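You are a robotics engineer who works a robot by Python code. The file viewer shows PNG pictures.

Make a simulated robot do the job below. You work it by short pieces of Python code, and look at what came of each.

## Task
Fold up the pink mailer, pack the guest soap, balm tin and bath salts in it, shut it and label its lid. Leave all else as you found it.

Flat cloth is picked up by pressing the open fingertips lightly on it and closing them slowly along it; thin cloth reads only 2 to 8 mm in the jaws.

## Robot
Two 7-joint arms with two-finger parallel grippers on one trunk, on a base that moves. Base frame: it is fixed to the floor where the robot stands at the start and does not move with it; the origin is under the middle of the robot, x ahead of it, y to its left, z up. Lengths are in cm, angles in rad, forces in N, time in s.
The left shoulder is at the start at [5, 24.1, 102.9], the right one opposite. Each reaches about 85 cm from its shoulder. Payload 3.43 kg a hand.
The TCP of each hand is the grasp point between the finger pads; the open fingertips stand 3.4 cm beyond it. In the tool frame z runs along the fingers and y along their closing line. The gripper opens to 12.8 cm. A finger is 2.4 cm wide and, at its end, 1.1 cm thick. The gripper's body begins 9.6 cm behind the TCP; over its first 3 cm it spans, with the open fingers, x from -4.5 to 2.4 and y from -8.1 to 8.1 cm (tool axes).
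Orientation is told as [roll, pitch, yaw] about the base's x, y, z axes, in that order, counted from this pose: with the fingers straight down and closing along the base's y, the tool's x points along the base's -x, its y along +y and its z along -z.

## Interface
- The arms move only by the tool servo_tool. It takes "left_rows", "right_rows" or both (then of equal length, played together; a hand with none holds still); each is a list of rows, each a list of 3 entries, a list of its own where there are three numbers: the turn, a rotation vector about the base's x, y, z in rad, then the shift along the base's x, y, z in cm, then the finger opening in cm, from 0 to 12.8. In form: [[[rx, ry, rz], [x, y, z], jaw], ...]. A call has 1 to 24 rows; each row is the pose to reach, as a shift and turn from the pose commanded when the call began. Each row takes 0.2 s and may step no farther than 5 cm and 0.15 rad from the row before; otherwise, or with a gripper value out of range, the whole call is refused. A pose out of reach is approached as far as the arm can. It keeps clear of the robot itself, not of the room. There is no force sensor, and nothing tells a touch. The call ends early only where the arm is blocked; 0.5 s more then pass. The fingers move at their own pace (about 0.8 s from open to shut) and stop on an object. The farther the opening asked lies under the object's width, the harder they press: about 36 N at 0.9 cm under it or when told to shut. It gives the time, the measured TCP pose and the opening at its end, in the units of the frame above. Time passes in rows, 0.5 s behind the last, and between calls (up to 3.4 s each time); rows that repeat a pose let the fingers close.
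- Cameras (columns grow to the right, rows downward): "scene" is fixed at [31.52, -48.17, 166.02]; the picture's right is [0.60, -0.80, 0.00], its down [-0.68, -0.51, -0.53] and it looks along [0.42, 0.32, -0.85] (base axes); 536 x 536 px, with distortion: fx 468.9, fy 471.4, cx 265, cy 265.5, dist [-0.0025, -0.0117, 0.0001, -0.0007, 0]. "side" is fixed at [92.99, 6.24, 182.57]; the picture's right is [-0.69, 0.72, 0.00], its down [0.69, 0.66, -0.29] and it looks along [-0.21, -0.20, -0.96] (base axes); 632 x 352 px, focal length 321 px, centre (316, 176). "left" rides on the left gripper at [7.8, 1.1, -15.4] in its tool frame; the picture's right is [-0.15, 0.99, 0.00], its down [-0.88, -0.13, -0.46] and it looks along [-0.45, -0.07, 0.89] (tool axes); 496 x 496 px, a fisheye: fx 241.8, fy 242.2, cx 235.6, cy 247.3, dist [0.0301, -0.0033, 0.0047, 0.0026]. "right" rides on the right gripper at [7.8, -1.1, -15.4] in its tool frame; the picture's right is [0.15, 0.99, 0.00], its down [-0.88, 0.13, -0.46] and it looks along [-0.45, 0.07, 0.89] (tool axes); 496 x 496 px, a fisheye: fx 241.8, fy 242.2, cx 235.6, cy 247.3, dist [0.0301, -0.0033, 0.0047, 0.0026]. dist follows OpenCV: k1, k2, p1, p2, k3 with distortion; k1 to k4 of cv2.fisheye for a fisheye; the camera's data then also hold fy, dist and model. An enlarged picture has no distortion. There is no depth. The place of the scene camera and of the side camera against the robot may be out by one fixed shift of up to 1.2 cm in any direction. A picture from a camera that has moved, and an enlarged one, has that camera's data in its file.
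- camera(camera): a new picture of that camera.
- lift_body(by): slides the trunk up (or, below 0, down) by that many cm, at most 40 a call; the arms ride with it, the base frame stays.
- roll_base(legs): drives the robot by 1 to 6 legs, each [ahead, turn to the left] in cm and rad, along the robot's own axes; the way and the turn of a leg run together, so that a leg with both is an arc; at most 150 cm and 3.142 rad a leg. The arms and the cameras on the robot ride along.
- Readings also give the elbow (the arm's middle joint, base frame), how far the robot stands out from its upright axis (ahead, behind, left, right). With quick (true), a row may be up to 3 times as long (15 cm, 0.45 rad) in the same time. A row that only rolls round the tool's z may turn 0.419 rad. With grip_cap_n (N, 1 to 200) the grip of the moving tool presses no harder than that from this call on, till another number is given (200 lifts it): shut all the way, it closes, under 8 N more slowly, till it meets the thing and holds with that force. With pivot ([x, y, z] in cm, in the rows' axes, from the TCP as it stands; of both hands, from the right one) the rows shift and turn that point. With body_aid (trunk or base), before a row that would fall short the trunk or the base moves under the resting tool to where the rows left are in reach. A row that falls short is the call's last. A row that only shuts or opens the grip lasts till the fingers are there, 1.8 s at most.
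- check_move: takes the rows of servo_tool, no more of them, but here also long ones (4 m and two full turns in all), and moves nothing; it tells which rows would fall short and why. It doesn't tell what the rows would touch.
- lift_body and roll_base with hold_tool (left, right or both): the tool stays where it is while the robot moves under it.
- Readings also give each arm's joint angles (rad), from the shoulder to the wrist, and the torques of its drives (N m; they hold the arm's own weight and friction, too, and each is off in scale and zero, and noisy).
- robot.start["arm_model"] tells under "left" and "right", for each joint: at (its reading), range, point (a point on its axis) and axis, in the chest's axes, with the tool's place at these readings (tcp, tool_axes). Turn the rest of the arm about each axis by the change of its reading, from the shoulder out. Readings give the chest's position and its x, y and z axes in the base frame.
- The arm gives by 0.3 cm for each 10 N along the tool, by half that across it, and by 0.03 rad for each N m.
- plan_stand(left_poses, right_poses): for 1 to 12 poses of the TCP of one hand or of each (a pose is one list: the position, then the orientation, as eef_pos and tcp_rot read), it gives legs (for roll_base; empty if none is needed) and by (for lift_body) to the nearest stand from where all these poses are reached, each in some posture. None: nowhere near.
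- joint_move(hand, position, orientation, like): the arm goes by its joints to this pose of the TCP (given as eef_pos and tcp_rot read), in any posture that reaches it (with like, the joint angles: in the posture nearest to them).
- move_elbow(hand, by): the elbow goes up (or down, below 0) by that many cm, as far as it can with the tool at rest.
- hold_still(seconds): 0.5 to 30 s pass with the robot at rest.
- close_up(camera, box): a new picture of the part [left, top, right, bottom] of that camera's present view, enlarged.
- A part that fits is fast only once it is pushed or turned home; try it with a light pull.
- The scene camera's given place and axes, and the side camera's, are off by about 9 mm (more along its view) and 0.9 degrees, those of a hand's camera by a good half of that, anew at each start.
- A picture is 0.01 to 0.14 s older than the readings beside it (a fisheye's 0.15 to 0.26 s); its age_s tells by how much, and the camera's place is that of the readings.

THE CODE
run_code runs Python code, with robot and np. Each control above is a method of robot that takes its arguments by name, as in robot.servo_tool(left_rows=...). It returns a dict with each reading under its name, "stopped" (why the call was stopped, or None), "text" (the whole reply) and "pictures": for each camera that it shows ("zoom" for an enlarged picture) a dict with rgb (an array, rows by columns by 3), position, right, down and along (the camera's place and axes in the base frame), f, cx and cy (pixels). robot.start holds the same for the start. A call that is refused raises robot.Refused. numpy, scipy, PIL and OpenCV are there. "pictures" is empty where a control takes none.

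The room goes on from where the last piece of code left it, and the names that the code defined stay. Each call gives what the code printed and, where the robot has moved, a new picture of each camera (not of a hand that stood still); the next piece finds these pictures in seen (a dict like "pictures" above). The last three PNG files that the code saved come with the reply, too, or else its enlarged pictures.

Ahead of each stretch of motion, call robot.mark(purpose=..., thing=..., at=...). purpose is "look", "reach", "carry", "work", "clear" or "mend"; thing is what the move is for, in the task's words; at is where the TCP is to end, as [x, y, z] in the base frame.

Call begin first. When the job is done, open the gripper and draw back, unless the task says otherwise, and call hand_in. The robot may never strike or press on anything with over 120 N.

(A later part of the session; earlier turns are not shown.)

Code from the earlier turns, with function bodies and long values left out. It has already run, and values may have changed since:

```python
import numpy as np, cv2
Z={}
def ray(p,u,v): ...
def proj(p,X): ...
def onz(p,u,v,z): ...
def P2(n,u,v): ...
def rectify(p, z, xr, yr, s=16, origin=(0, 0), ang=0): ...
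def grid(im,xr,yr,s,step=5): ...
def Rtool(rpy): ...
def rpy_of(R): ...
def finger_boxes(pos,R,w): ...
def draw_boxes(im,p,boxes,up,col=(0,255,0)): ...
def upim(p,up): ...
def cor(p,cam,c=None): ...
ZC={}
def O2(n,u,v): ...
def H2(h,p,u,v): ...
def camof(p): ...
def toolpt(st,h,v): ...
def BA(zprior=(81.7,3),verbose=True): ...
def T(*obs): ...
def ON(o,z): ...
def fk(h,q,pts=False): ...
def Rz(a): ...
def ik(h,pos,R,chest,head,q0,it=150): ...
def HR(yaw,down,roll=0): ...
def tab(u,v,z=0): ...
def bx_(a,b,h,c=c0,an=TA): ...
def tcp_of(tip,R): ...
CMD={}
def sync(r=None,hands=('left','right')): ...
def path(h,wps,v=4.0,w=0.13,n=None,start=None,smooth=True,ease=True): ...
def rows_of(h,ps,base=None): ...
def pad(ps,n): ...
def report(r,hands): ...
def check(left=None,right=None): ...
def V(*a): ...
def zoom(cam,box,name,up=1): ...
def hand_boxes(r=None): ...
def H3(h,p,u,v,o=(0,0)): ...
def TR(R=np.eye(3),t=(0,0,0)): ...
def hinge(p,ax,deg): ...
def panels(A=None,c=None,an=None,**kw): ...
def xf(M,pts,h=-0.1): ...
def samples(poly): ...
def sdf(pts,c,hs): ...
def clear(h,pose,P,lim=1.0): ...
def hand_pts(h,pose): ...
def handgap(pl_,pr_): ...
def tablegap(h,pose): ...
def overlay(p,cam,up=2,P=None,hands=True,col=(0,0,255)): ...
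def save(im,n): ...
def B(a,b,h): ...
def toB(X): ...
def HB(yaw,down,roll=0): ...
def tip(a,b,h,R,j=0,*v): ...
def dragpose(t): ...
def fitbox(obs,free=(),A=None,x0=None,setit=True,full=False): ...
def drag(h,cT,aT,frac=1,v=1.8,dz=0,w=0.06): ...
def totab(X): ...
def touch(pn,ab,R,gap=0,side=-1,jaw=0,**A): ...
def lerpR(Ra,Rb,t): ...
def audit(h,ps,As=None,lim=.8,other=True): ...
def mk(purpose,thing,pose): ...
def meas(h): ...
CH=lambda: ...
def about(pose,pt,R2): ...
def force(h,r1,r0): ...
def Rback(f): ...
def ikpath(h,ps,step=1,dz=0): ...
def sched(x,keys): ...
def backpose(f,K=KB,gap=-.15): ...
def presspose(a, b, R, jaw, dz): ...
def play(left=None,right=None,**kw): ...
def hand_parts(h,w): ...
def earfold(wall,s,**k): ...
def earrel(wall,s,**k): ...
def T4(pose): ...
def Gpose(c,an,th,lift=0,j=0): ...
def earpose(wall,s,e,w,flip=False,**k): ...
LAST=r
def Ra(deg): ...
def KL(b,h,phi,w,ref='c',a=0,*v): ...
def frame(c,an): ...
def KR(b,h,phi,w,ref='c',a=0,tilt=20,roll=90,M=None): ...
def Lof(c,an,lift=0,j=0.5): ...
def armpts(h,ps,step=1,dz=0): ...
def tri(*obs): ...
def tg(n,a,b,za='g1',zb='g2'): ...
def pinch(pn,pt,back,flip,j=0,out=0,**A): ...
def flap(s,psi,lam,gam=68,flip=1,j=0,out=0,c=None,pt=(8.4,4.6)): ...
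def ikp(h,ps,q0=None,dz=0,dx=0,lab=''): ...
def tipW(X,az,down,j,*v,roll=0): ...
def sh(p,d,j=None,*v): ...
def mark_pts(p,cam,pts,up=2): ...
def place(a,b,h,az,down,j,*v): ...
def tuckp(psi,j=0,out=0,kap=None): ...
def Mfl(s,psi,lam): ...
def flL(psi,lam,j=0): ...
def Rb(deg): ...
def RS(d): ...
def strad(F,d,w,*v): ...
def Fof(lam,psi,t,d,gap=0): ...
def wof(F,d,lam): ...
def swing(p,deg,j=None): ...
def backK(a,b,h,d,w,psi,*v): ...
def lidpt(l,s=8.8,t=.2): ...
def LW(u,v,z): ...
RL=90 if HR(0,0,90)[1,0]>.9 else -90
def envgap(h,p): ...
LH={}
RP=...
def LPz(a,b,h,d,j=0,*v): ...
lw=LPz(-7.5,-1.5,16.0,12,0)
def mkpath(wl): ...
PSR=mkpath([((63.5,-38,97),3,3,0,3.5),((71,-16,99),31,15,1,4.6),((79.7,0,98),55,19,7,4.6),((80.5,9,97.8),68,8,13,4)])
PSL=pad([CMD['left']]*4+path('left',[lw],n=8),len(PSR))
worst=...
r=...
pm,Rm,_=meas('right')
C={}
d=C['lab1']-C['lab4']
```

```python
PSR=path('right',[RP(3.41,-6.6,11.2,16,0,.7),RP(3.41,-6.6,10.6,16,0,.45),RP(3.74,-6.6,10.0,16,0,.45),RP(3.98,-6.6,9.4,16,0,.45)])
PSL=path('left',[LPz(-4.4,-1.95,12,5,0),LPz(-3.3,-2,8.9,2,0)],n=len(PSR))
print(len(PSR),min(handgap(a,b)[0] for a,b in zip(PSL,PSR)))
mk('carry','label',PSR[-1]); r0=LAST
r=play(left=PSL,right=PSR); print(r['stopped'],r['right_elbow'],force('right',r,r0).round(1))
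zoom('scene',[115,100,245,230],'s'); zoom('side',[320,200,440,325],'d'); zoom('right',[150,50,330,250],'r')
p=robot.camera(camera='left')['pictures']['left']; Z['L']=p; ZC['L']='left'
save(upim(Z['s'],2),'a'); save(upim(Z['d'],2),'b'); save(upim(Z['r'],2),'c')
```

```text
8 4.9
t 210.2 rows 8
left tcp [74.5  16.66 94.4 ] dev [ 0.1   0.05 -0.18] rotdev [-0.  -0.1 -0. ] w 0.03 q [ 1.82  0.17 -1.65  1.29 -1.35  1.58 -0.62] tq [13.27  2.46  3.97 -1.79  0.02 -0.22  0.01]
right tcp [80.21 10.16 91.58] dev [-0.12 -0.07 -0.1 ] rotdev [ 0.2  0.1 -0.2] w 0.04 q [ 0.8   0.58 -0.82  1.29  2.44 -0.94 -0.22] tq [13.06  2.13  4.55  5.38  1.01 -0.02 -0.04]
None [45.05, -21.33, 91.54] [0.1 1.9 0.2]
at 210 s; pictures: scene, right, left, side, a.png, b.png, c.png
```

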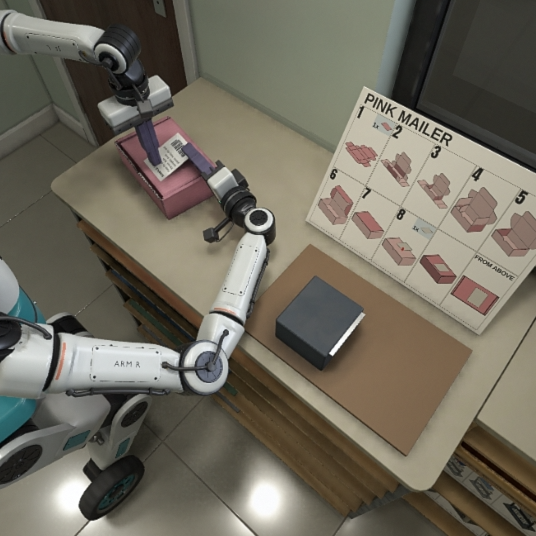

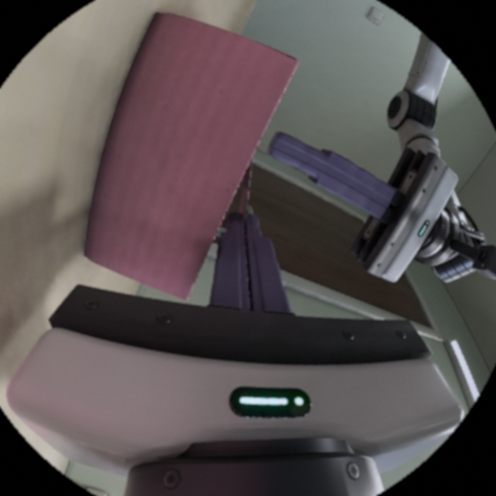

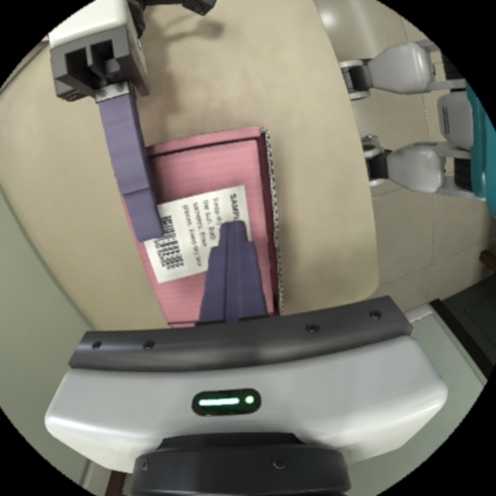

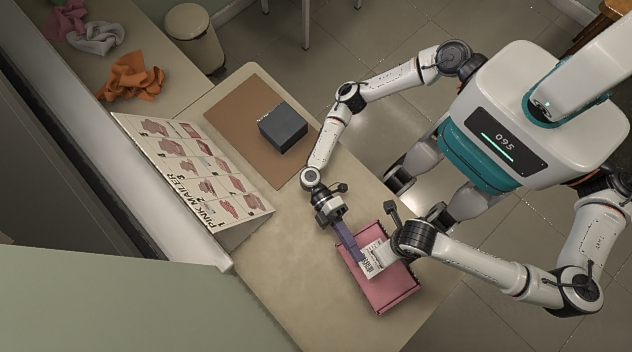

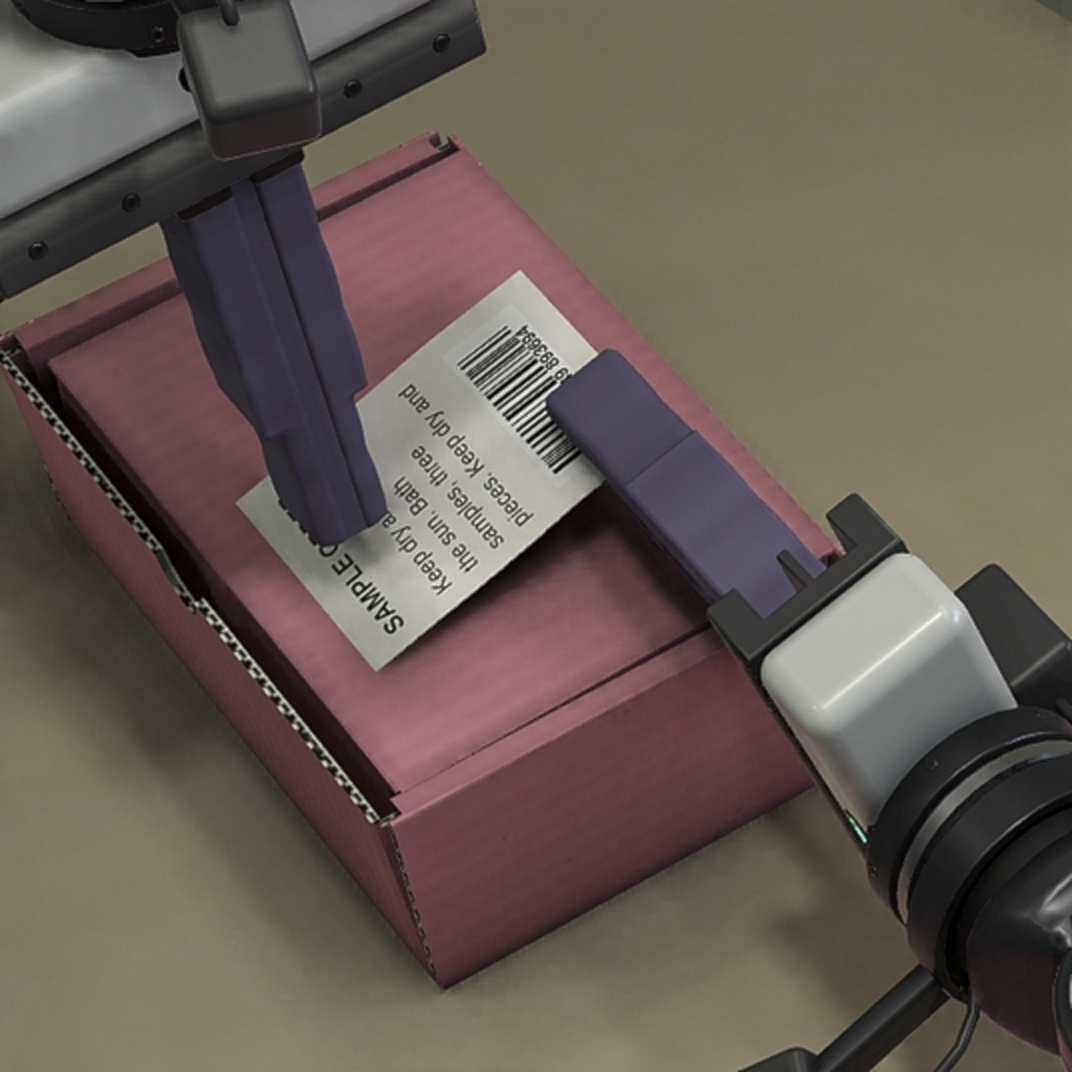

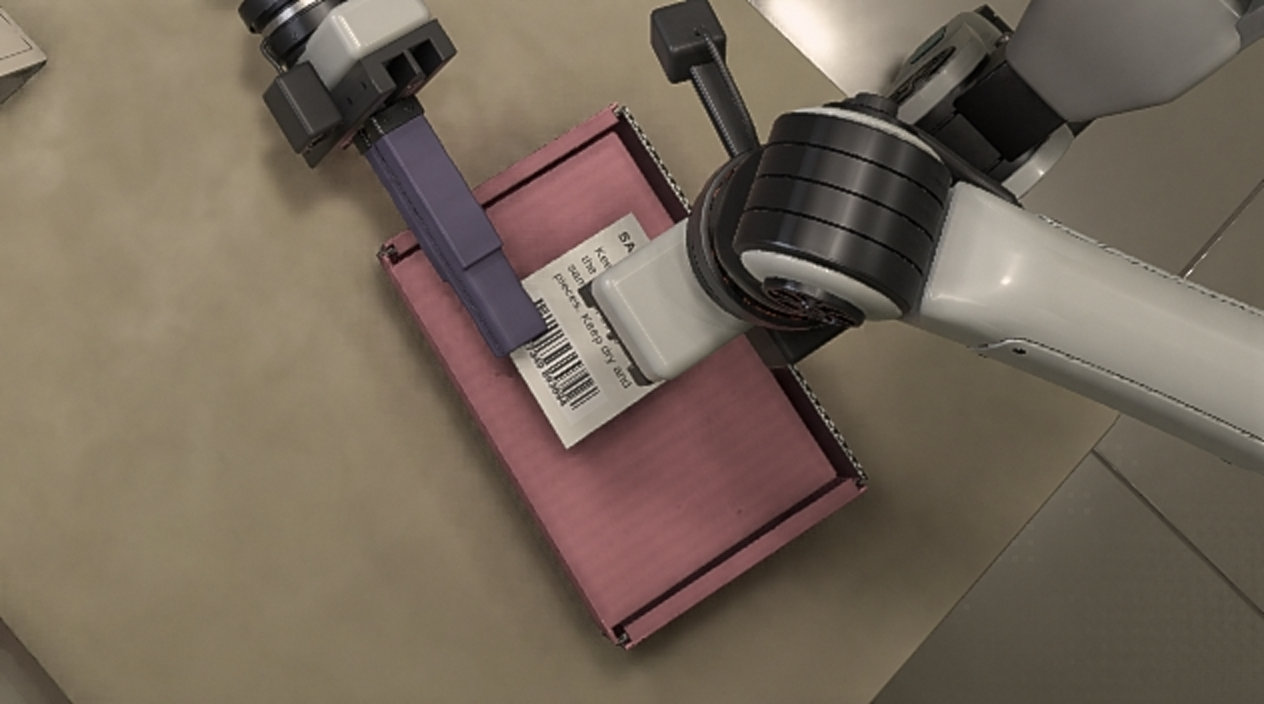

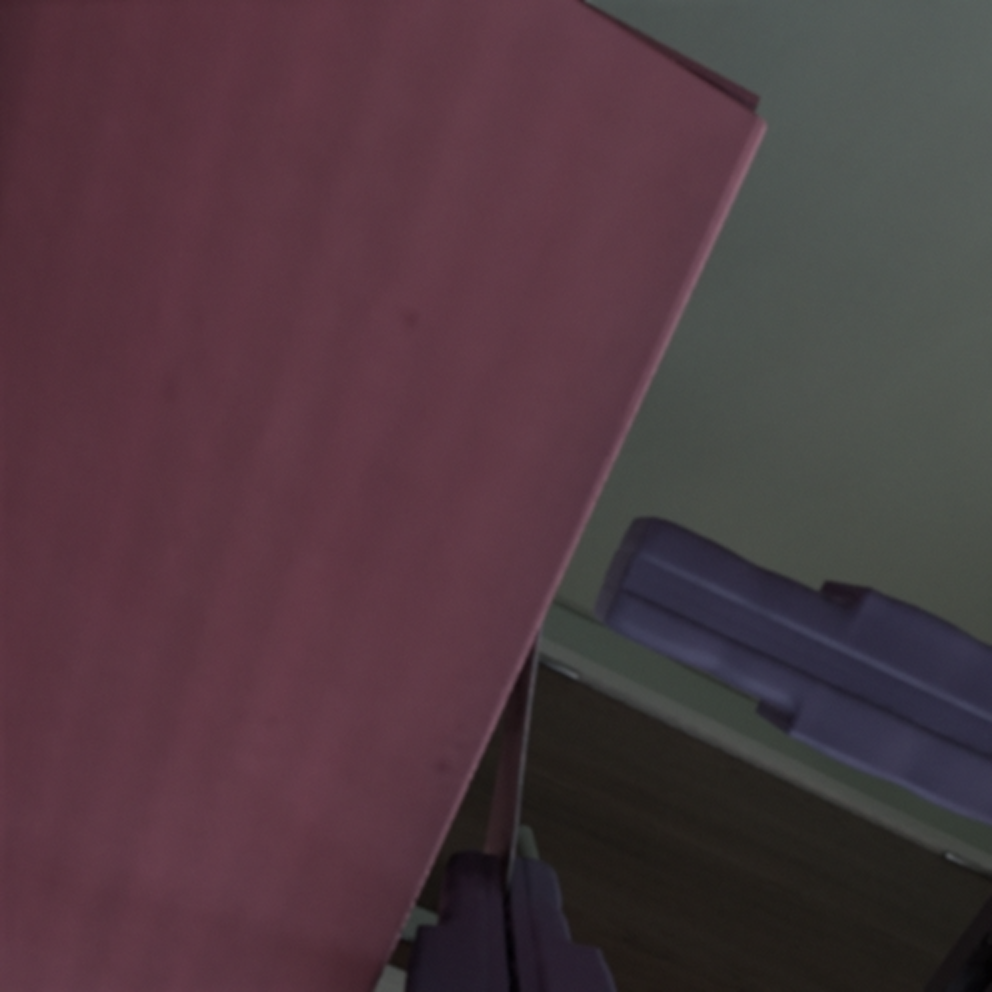

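```python
X,res=T(O2('s',377,671),O2('d',633,213)); a4=toB(X); a1=toB(ON(O2('s',236,503),X[2])); print(a4.round(2),a1.round(2),res)
if abs(a4[0]+4.78)<.4 and abs(a1[0]-a4[0])<.25:
    c=CMD['right']; ro=(c[0]+.3*c[1][:,1],c[1],0.8)
    PSL=[LPz(-3.3,-2,h,2,0) for h in (8.6,8.2,7.75,7.2,6.7,6.3)]
    mk('work','label',PSL[-1]); r0=LAST
    r=play(left=PSL,right=[ro]); print(r['stopped'],force('left',r,r0).round(1),toB(meas('left')[0]+3.4*meas('left')[1][:,2]).round(2))
    zoom('scene',[115,100,245,230],'s'); zoom('side',[320,200,440,325],'d'); zoom('right',[190,130,310,250],'r')
    save(upim(Z['s'],2),'a'); save(upim(Z['d'],2),'b'); save(upim(Z['r'],2),'c')
```

```text
[-4.78 -5.69  6.6 ] [-4.74  1.84  6.6 ] [0.02, 0.02]
t 211.6 rows 6
left tcp [74.31 16.61 92.16] dev [-0.09 -0.    0.18] rotdev [ 0.1 -0.1 -0. ] w 0.03 q [ 1.79  0.17 -1.67  1.32 -1.38  1.55 -0.61] tq [10.01  1.63  2.45 -1.39 -0.09 -0.49  0.01]
right tcp [80.33 10.34 91.97] dev [0.08 0.09 0.  ] rotdev [0.1 0.2 0.2] w 0.81 q [ 0.81  0.58 -0.82  1.29  2.44 -0.95 -0.21] tq [12.96  1.83  5.08  4.46  1.   -0.04 -0.13]
None [ 0.8 -1.1 -6.8] [-3.38 -2.02  6.48]
at 212 s; pictures: scene, right, left, side, a.png, b.png, c.png
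```

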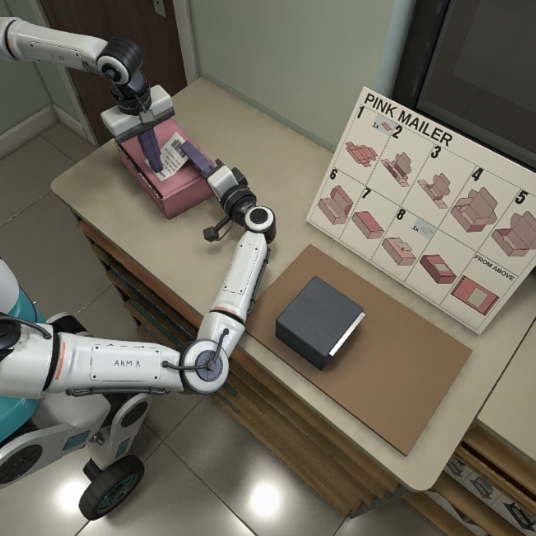

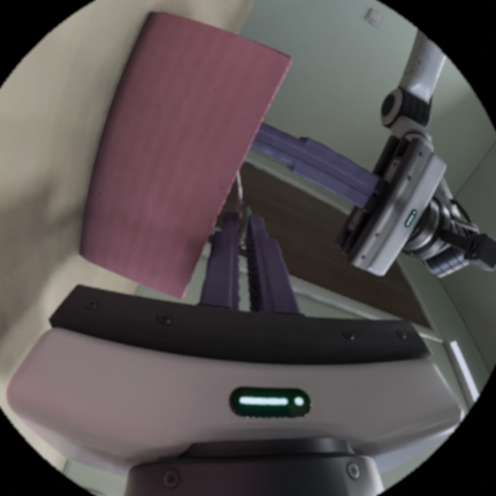

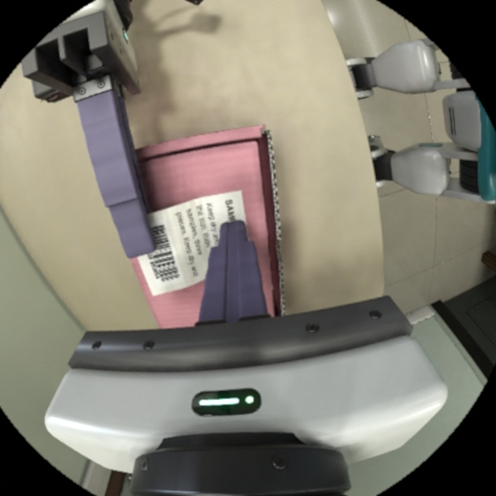

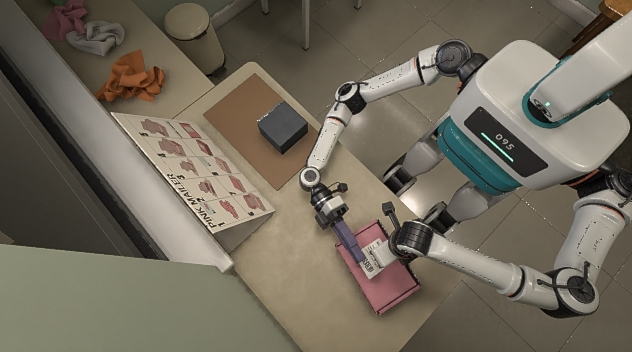

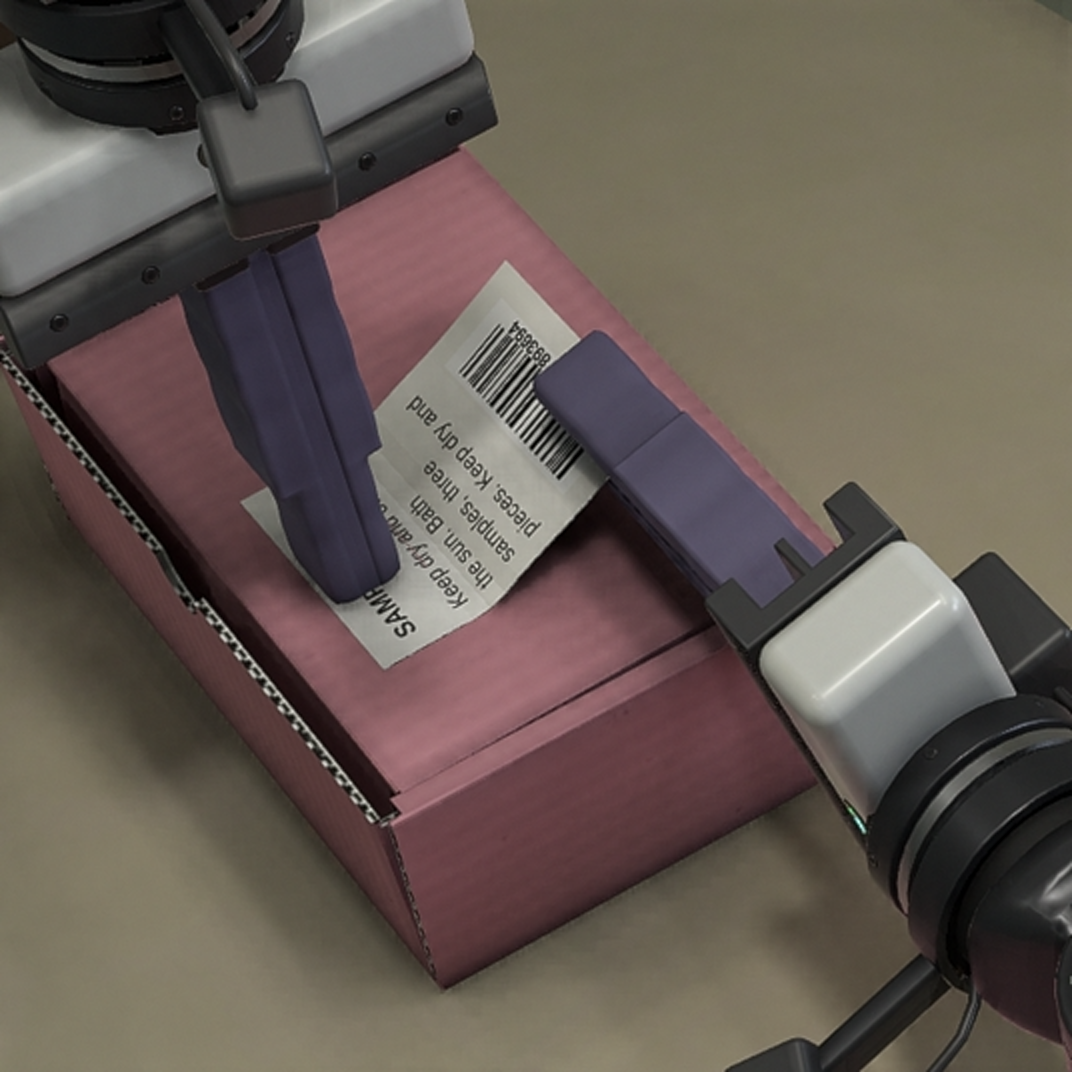

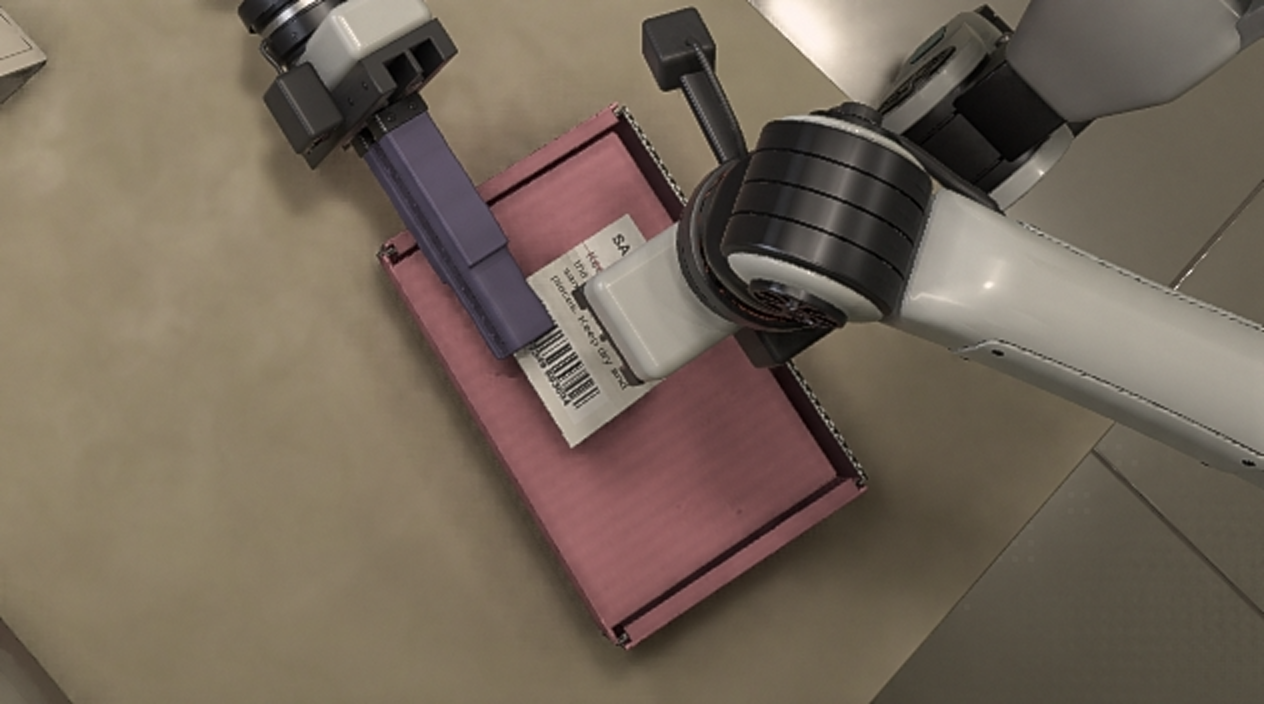

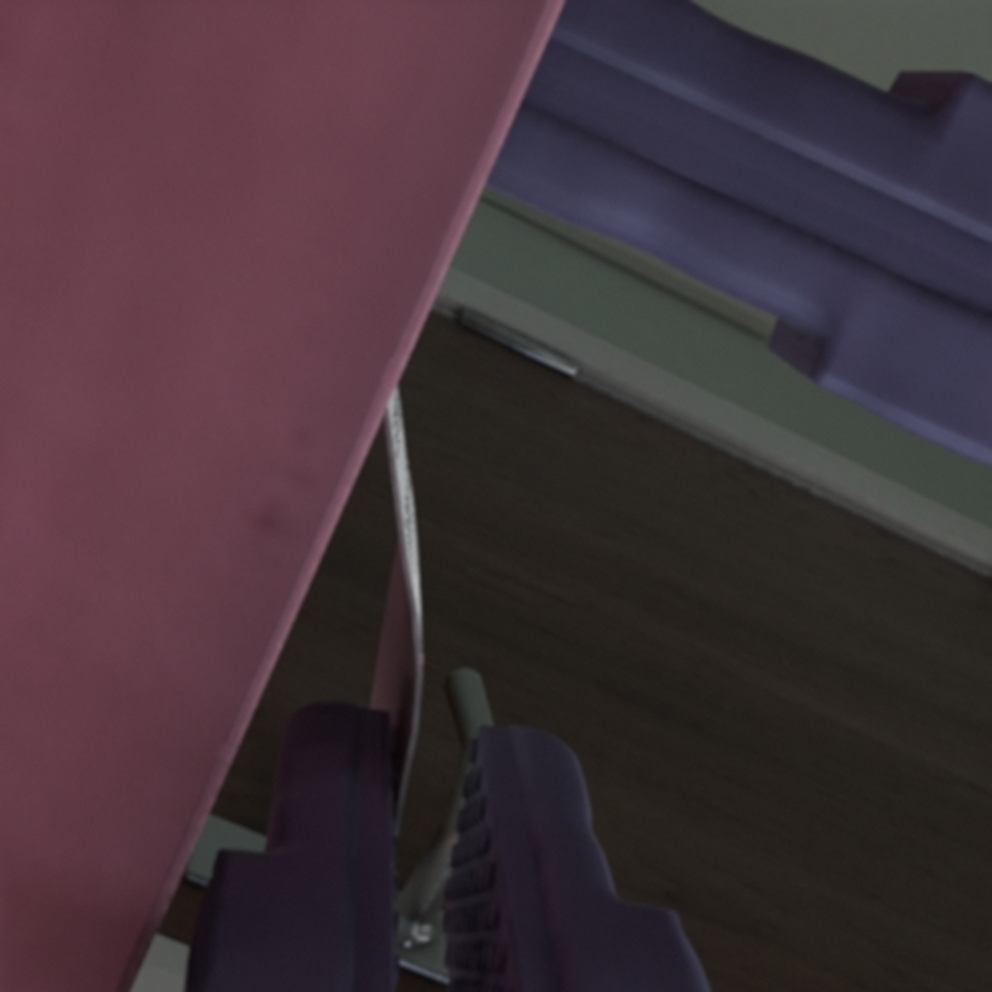

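```python
W=[RP(5.6,-6.8,10.0,16,.8,.8),RP(7.3,-7.2,10.2,16,.9,1.0),
   RP(8.0,-9.5,14,12,2.5,2.5,az=86,down=8),
   tipW((79,-1,103),58,20,8,4.0,roll=RL)]
PSR=path('right',W,w=.12)
q=np.array(LAST['right_joint angles']); ch,hd=CH()
for i,p in enumerate(PSR):
    q,e,P_,mg=ik('right',p[0],p[1],ch,hd,q,it=40)
    print(i,toB(p[0]+3.4*p[1][:,2]).round(1),envgap('right',p),clear('right',p,panels(),1.0)[:1],handgap(CMD['left'],p)[0],round(e,1),P_[5].round(0))
r=check(right=PSR)
if 'every row is in reach' in r['text']:
    mk('clear','label',PSR[-1])
    r=play(right=PSR); print(r['stopped'],r['right_elbow'])
    zoom('scene',[115,100,245,230],'s'); zoom('side',[320,200,440,325],'d')
    p=robot.camera(camera='left')['pictures']['left']; Z['L']=p; ZC['L']='left'
    save(upim(Z['s'],2),'a'); save(upim(Z['d'],2),'b'); save(upim(p,2),'c')
```

```text
0 [ 4.3 -3.2  9.8] {'printer': (9.5, 'wrist'), 'table': (2.93, 'body')} [(0.62, 'fing-', 'iR')] 4.6 0.0 [ 74. -13.  92.]
1 [ 5.  -3.3  9.9] {'printer': (9.4, 'wrist'), 'table': (3.07, 'body')} [(0.75, 'fing-', 'dR')] 5.3 0.0 [ 75. -13.  92.]
2 [ 5.8 -3.4 10. ] {'printer': (9.3, 'wrist'), 'table': (3.18, 'body')} [(0.84, 'fing-', 'dR')] 6.1 0.0 [ 76. -13.  92.]
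3 [ 6.8 -3.5 10.1] {'printer': (9.1, 'wrist'), 'table': (3.27, 'body')} [(0.86, 'fing-', 'dR')] 7.2 0.0 [ 77. -14.  92.]
4 [ 7.4 -4.  10.3] {'printer': (8.6, 'wrist'), 'table': (3.8, 'body')} [] 7.8 0.0 [ 77. -14.  93.]
5 [ 7.9 -5.2 12.2] {'printer': (7.8, 'wrist'), 'table': (6.64, 'body')} [] 6.5 0.0 [ 76. -15.  97.]
6 [ 8.4 -6.8 14.2] {'printer': (9.1, 'wrist'), 'table': (9.58, 'body')} [] 5.2 0.0 [ 75. -16. 101.]
7 [ 8.3 -9.1 16.1] {'printer': (11.4, 'wrist'), 'table': (12.23, 'body')} [] 5.5 0.0 [ 73. -17. 104.]
8 [  7.5 -12.2  17.9] {'printer': (14.1, 'wrist'), 'table': (14.16, 'tip-')} [] 7.3 0.0 [ 70. -19. 107.]
9 [  6.3 -15.9  19.9] {'printer': (14.5, 'body'), 'table': (15.5, 'tip-')} [] 9.1 0.0 [ 67. -21. 111.]
10 [  5.6 -17.8  20.7] {'printer': (14.8, 'body'), 'table': (16.12, 'tip-')} [] 9.3 0.0 [ 66. -23. 112.]
11 rows: every row is in reach
t 214.4 rows 11
left tcp [74.3  16.62 92.16] dev [-0.1   0.01  0.18] rotdev [-0.  -0.2 -0. ] w 0.03 q [ 1.79  0.18 -1.67  1.32 -1.38  1.54 -0.61] tq [ 9.76  1.69  1.84 -1.18  0.27 -0.01 -0.01]
right tcp [ 77.46  -3.83 104.04] dev [ 0.15 -0.12 -0.12] rotdev [ 0.3 -0.1  0. ] w 8.06 q [ 1.22  1.14 -1.01  1.71  2.24 -0.83  0.75] tq [10.13  1.99  6.82  1.24  0.8   0.44 -0.09]
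None [38.02, -32.65, 105.09]
at 214 s; pictures: scene, right, side, a.png, b.png, c.png
```

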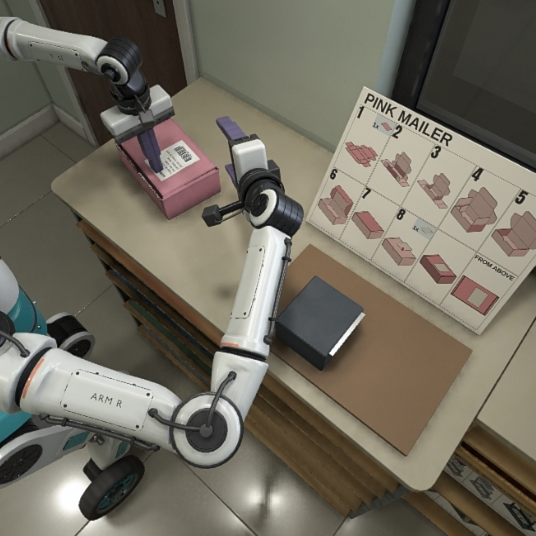

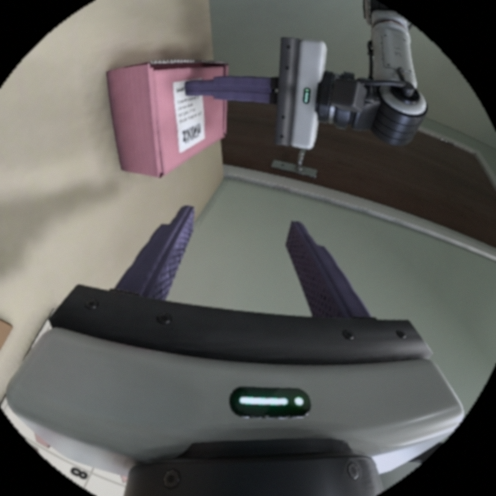

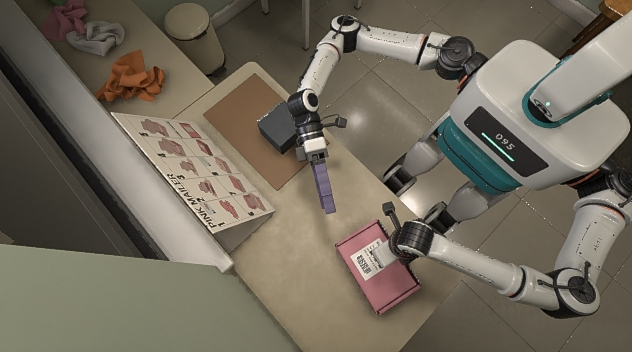

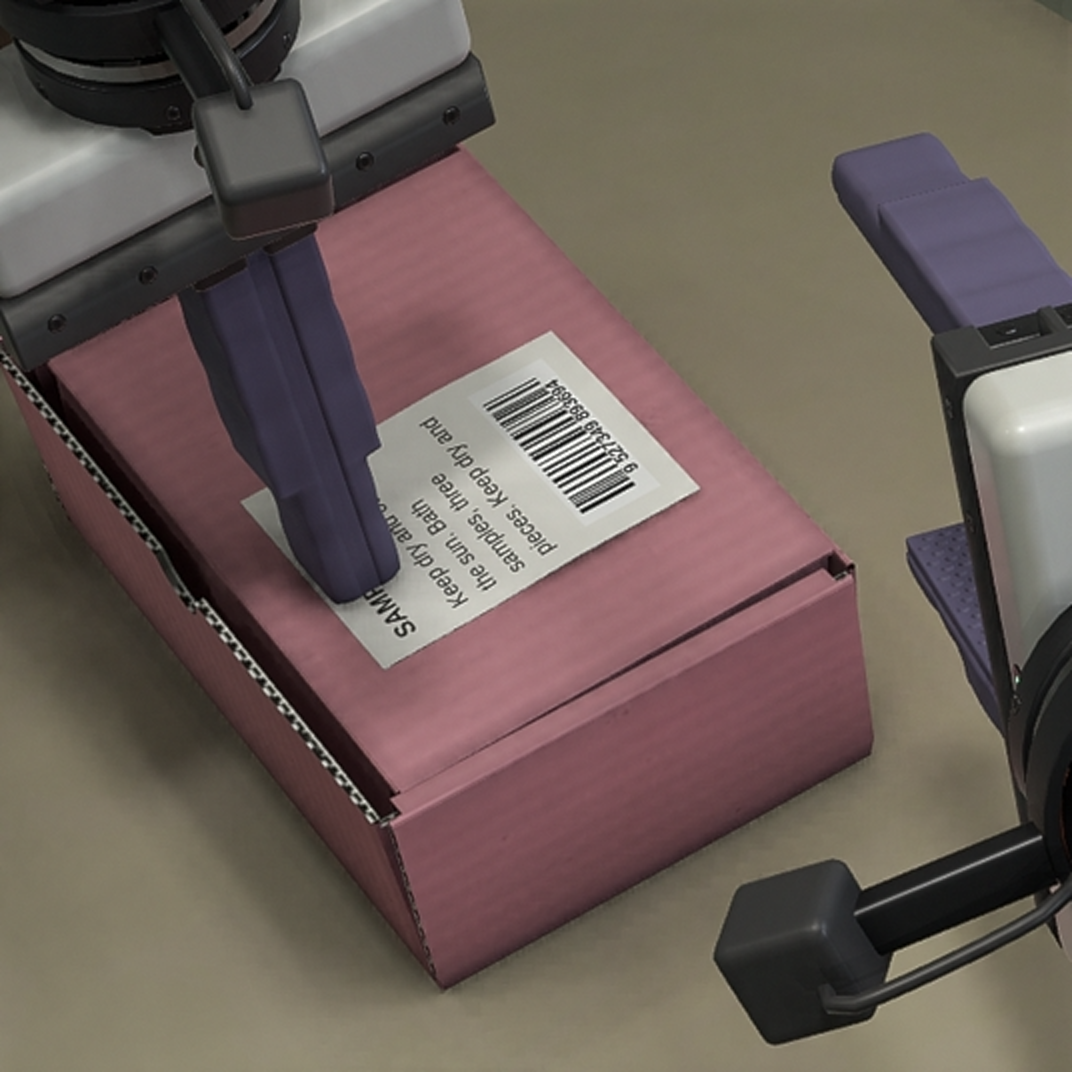

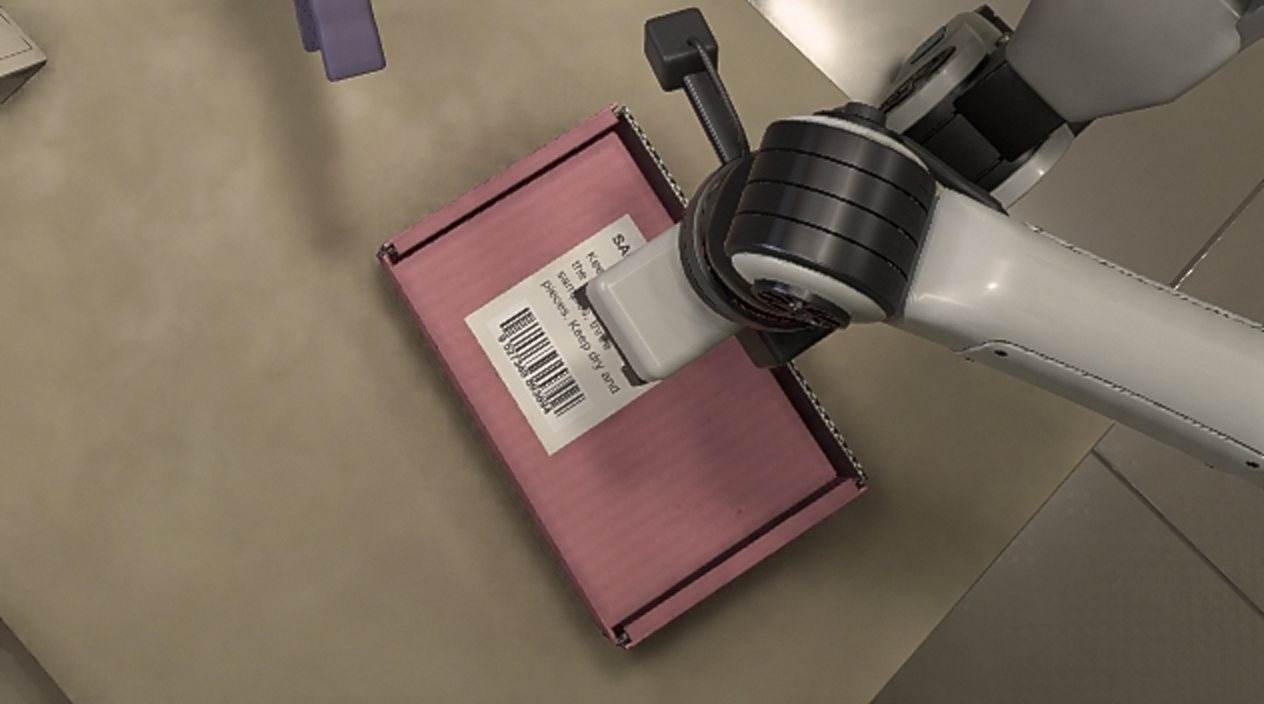

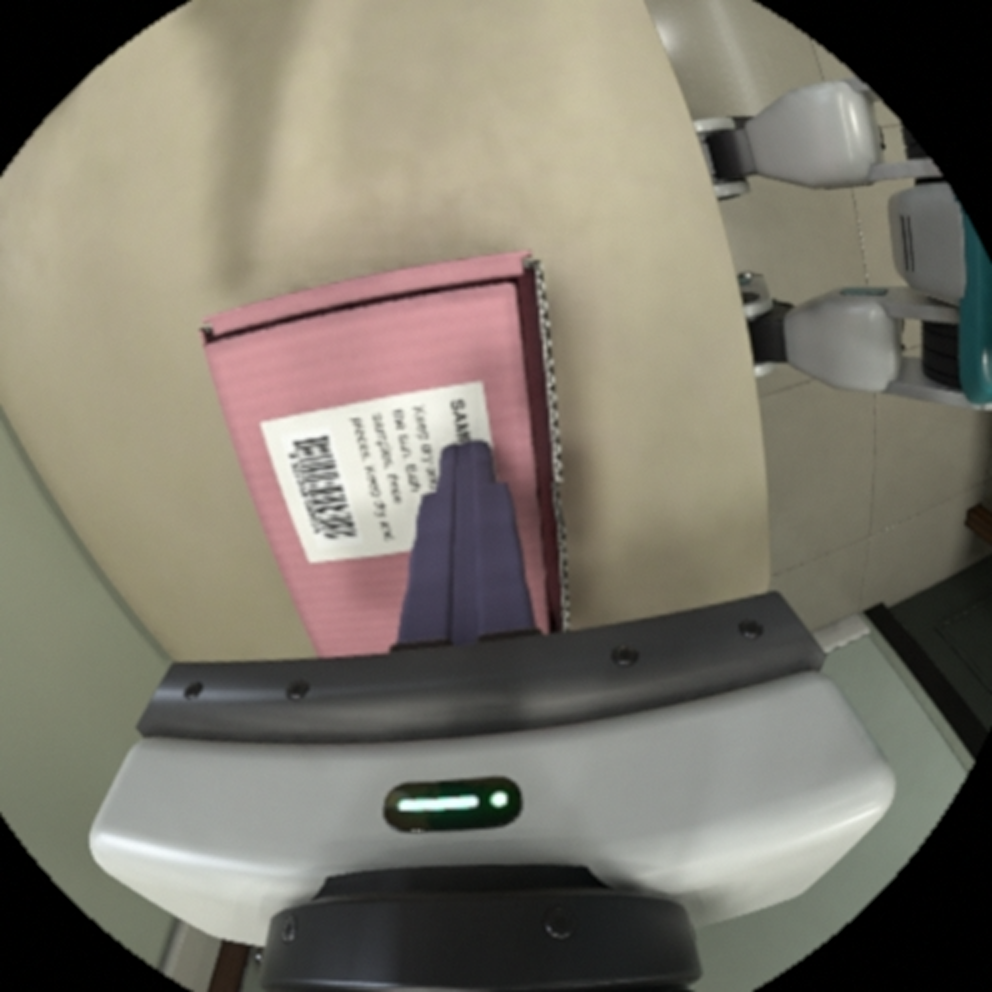

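```python
def surf(a): return 6.48+(a+3.3)*0.047
def hop(a0,b0,a1,b1,j0,j1,dep=.33,extra=0):
    s0,s1=surf(a0),surf(a1); d=2.6
    P=[LPz(a0,b0,s0+.9,d,j0),LPz((a0+a1)/2,(b0+b1)/2,(s0+s1)/2+1.5,d,j1)]
    if extra: P=[P[0],LPz(a0+(a1-a0)*.25,b0+(b1-b0)*.25,s0+1.5,d,j1),LPz(a0+(a1-a0)*.6,b0+(b1-b0)*.6,s0+1.7,d,j1),LPz(a0+(a1-a0)*.9,b0+(b1-b0)*.9,s1+1.5,d,j1)]
    return P+[LPz(a1,b1,s1+1.0,d,j1),LPz(a1,b1,s1+.25,d,j1),LPz(a1,b1,s1-dep,d,j1)]
SEQ=[hop(-3.3,-2,.45,-2,0,0),hop(.45,-2,3.8,-2,0,0),hop(3.8,-2,.45,.5,0,6.4,.4,1),hop(.45,.5,.45,-4.4,6.4,6.4,.4)]
print([min(handgap(p,CMD['right'])[0] for p in s) for s in SEQ])
r=check(left=sum(SEQ,[]))
if 'every row is in reach' in r['text'] and min(min(handgap(p,CMD['right'])[0] for p in s) for s in SEQ)>2:
    for k,s in enumerate(SEQ):
        mk('work','label',s[-1])
        r=play(left=s); m=meas('left'); dz=m[0][2]-CMD['left'][0][2]
        print('press',k,'tip',toB(m[0]+3.4*m[1][:,2]).round(2),'dz %.2f'%dz,force('left',r,r0).round(1))
        if dz>.8 or r['stopped']: break
    zoom('scene',[115,100,245,230],'s'); zoom('side',[320,200,440,325],'d')
    save(upim(Z['s'],2),'a'); save(upim(Z['d'],2),'b')
```

```text
[6.1, 4.1, 4.1, 5.0]
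22 rows: every row is in reach
t 215.7 rows 5
left tcp [77.96 15.7  92.44] dev [-0.02  0.06  0.44] rotdev [-0.1 -0.3 -0. ] w 0.03 q [ 1.77  0.09 -1.67  1.11 -1.4   1.55 -0.73] tq [ 8.99  0.98  1.3  -1.5  -0.04 -0.58 -0.01]
right tcp [ 77.41  -3.83 104.08] dev [ 0.1  -0.12 -0.08] rotdev [ 0.2 -0.3  0. ] w 8.06 q [ 1.22  1.14 -1.01  1.71  2.24 -0.83  0.75] tq [ 9.84  2.33  6.31  1.55  0.76  0.66 -0.13]
press 0 tip [ 0.43 -1.95  6.76] dz 0.44 [ 1.2 -1.4 -9.9]
t 217.0 rows 5
left tcp [81.26 14.69 92.45] dev [ 0.05 -0.07  0.29] rotdev [-0.1 -0.3 -0. ] w 0.03 q [ 1.75 -0.02 -1.67  0.86 -1.4   1.57 -0.87] tq [ 9.53  1.65  1.27 -0.91  0.13 -0.61  0.11]
right tcp [ 77.32  -3.79 104.17] dev [ 0.01 -0.08  0.01] rotdev [ 0.2 -0.3  0. ] w 8.06 q [ 1.21  1.14 -1.01  1.71  2.24 -0.83  0.75] tq [10.    2.83  6.17  1.45  0.75  0.62 -0.08]
press 1 tip [ 3.88 -2.05  6.77] dz 0.29 [ 1.  -1.3 -9.3]
t 218.7 rows 7
left tcp [78.78 18.14 92.5 ] dev [0.14 0.09 0.57] rotdev [-0.1  0.2  0. ] w 6.4 q [ 1.76  0.15 -1.66  1.14 -1.4   1.56 -0.76] tq [ 8.61  0.64  1.3  -1.34 -0.03 -0.32 -0.04]
right tcp [ 77.32  -3.79 104.17] dev [ 0.01 -0.08  0.01] rotdev [ 0.2 -0.3  0. ] w 8.06 q [ 1.21  1.14 -1.01  1.71  2.24 -0.83  0.75] tq [ 9.9   3.19  5.98  2.08  0.7   0.63 -0.14]
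press 2 tip [0.56 0.62 6.82] dz 0.57 [ 0.6 -0.8 -9.9]
t 220.0 rows 5
left tcp [77.45 13.35 92.4 ] dev [0.1  0.03 0.47] rotdev [0.2 0.2 0. ] w 6.39 q [ 1.76  0.02 -1.66  1.04 -1.4   1.57 -0.73] tq [ 8.46  0.44  1.18 -0.95  0.17 -0.39 -0.02]
right tcp [ 77.32  -3.78 104.16] dev [ 0.01 -0.07 -0.  ] rotdev [ 0.2 -0.3  0. ] w 8.06 q [ 1.21  1.14 -1.01  1.71  2.24 -0.83  0.75] tq [ 9.98  2.74  5.77  1.77  0.66  0.67 -0.12]
press 3 tip [ 0.53 -4.34  6.72] dz 0.47 [  0.   -1.2 -10.8]
at 220 s; pictures: scene, left, side, d.png, a.png, b.png
```

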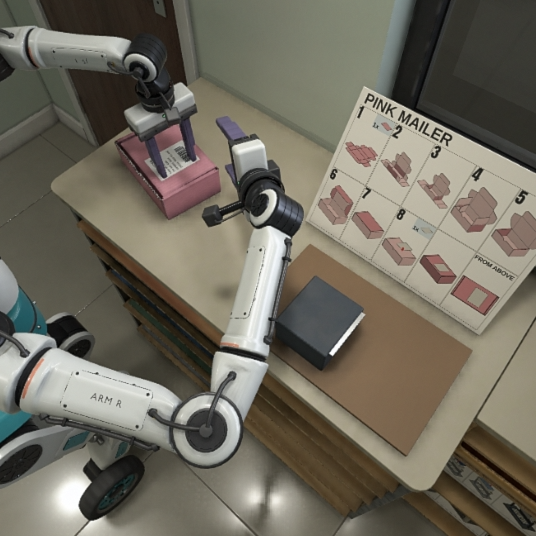

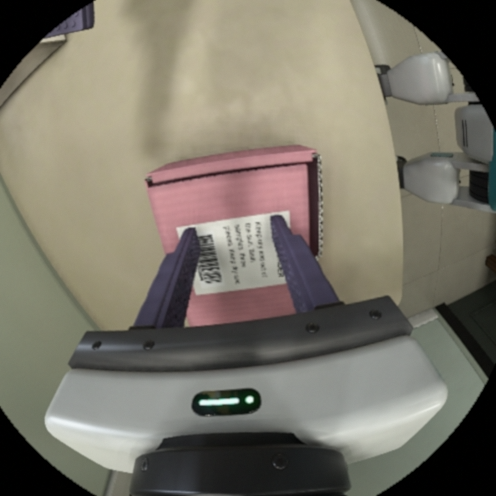

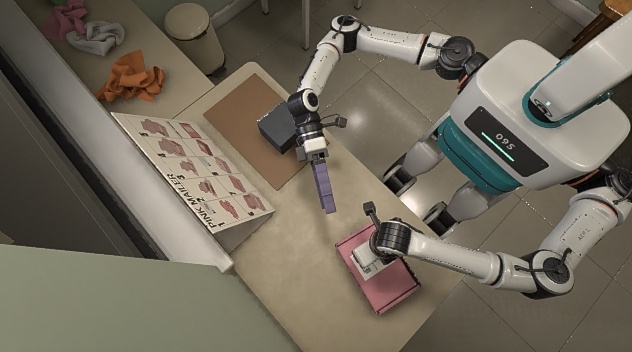

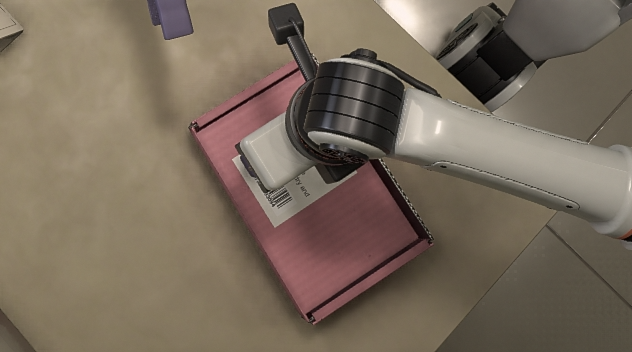

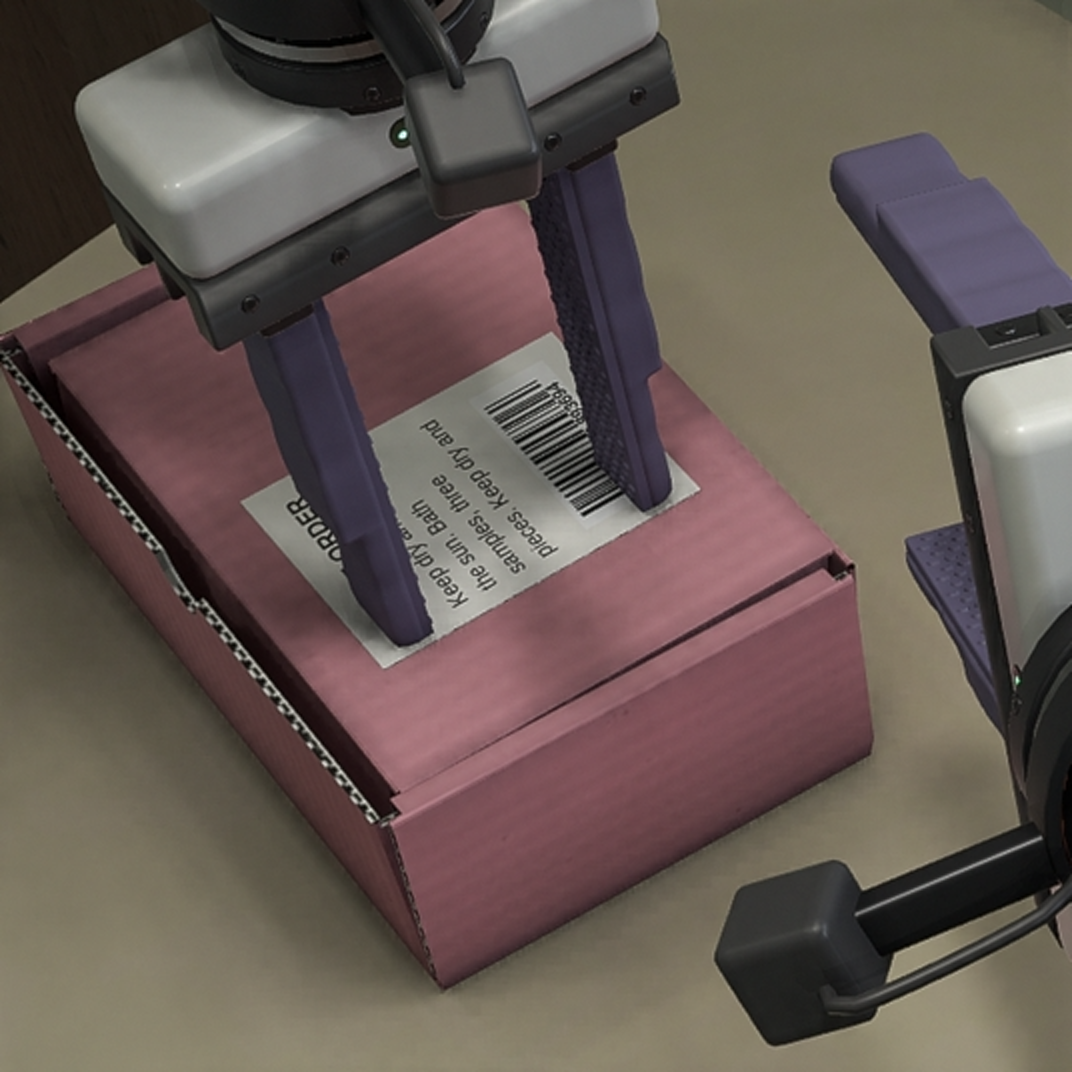

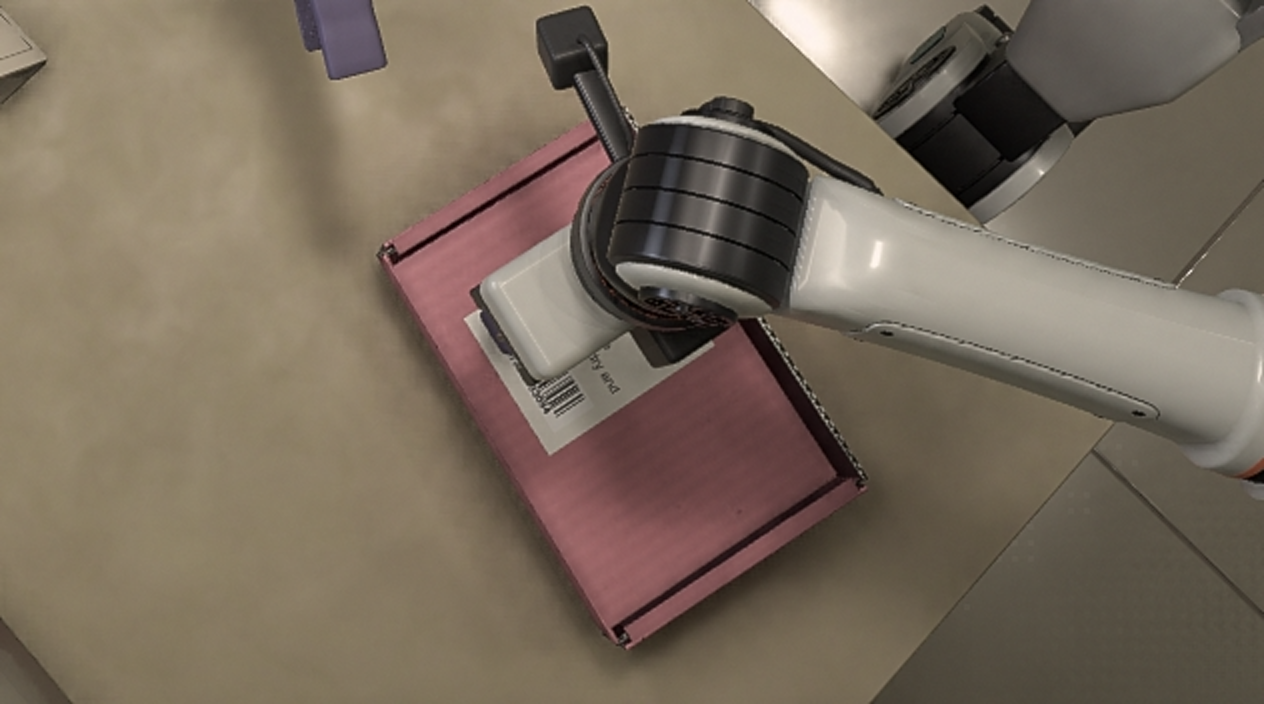

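```python
PSL=path('left',[LPz(.45,-4.4,9.0,2.6,6.4,1.5),LPz(-4,-1,16,10,8,3.5),LPz(-13,4,21,22,9,4)])
print(min(handgap(p,CMD['right'])[0] for p in PSL))
r=check(left=PSL)
if 'every row is in reach' in r['text']:
    mk('clear','pink mailer',PSL[-1])
    r=play(left=PSL); print(r['stopped'])
    zoom('scene',[110,105,235,230],'s'); zoom('side',[320,205,440,325],'d'); zoom('right',[90,40,250,200],'r')
    save(upim(Z['s'],2),'a'); save(upim(Z['d'],2),'b'); save(upim(Z['r'],2),'c')
```

```text
5.0
9 rows: every row is in reach
t 222.7 rows 9
left tcp [ 65.63  25.15 106.28] dev [ 0.13 -0.1  -0.15] rotdev [ 0.1  0.1 -0.1] w 9.36 q [ 2.12  0.59 -1.5   2.01 -1.36  1.6  -0.3 ] tq [ 9.2   0.55  3.23 -3.3  -0.31 -0.28 -0.02]
right tcp [ 77.32  -3.89 104.16] dev [ 0.01 -0.18 -0.  ] rotdev [ 0.2 -0.1  0. ] w 8.06 q [ 1.22  1.13 -1.01  1.71  2.24 -0.84  0.76] tq [10.9   3.13  5.99  1.57  0.73  0.56 -0.06]
None
at 223 s; pictures: scene, left, side, a.png, b.png, c.png
```

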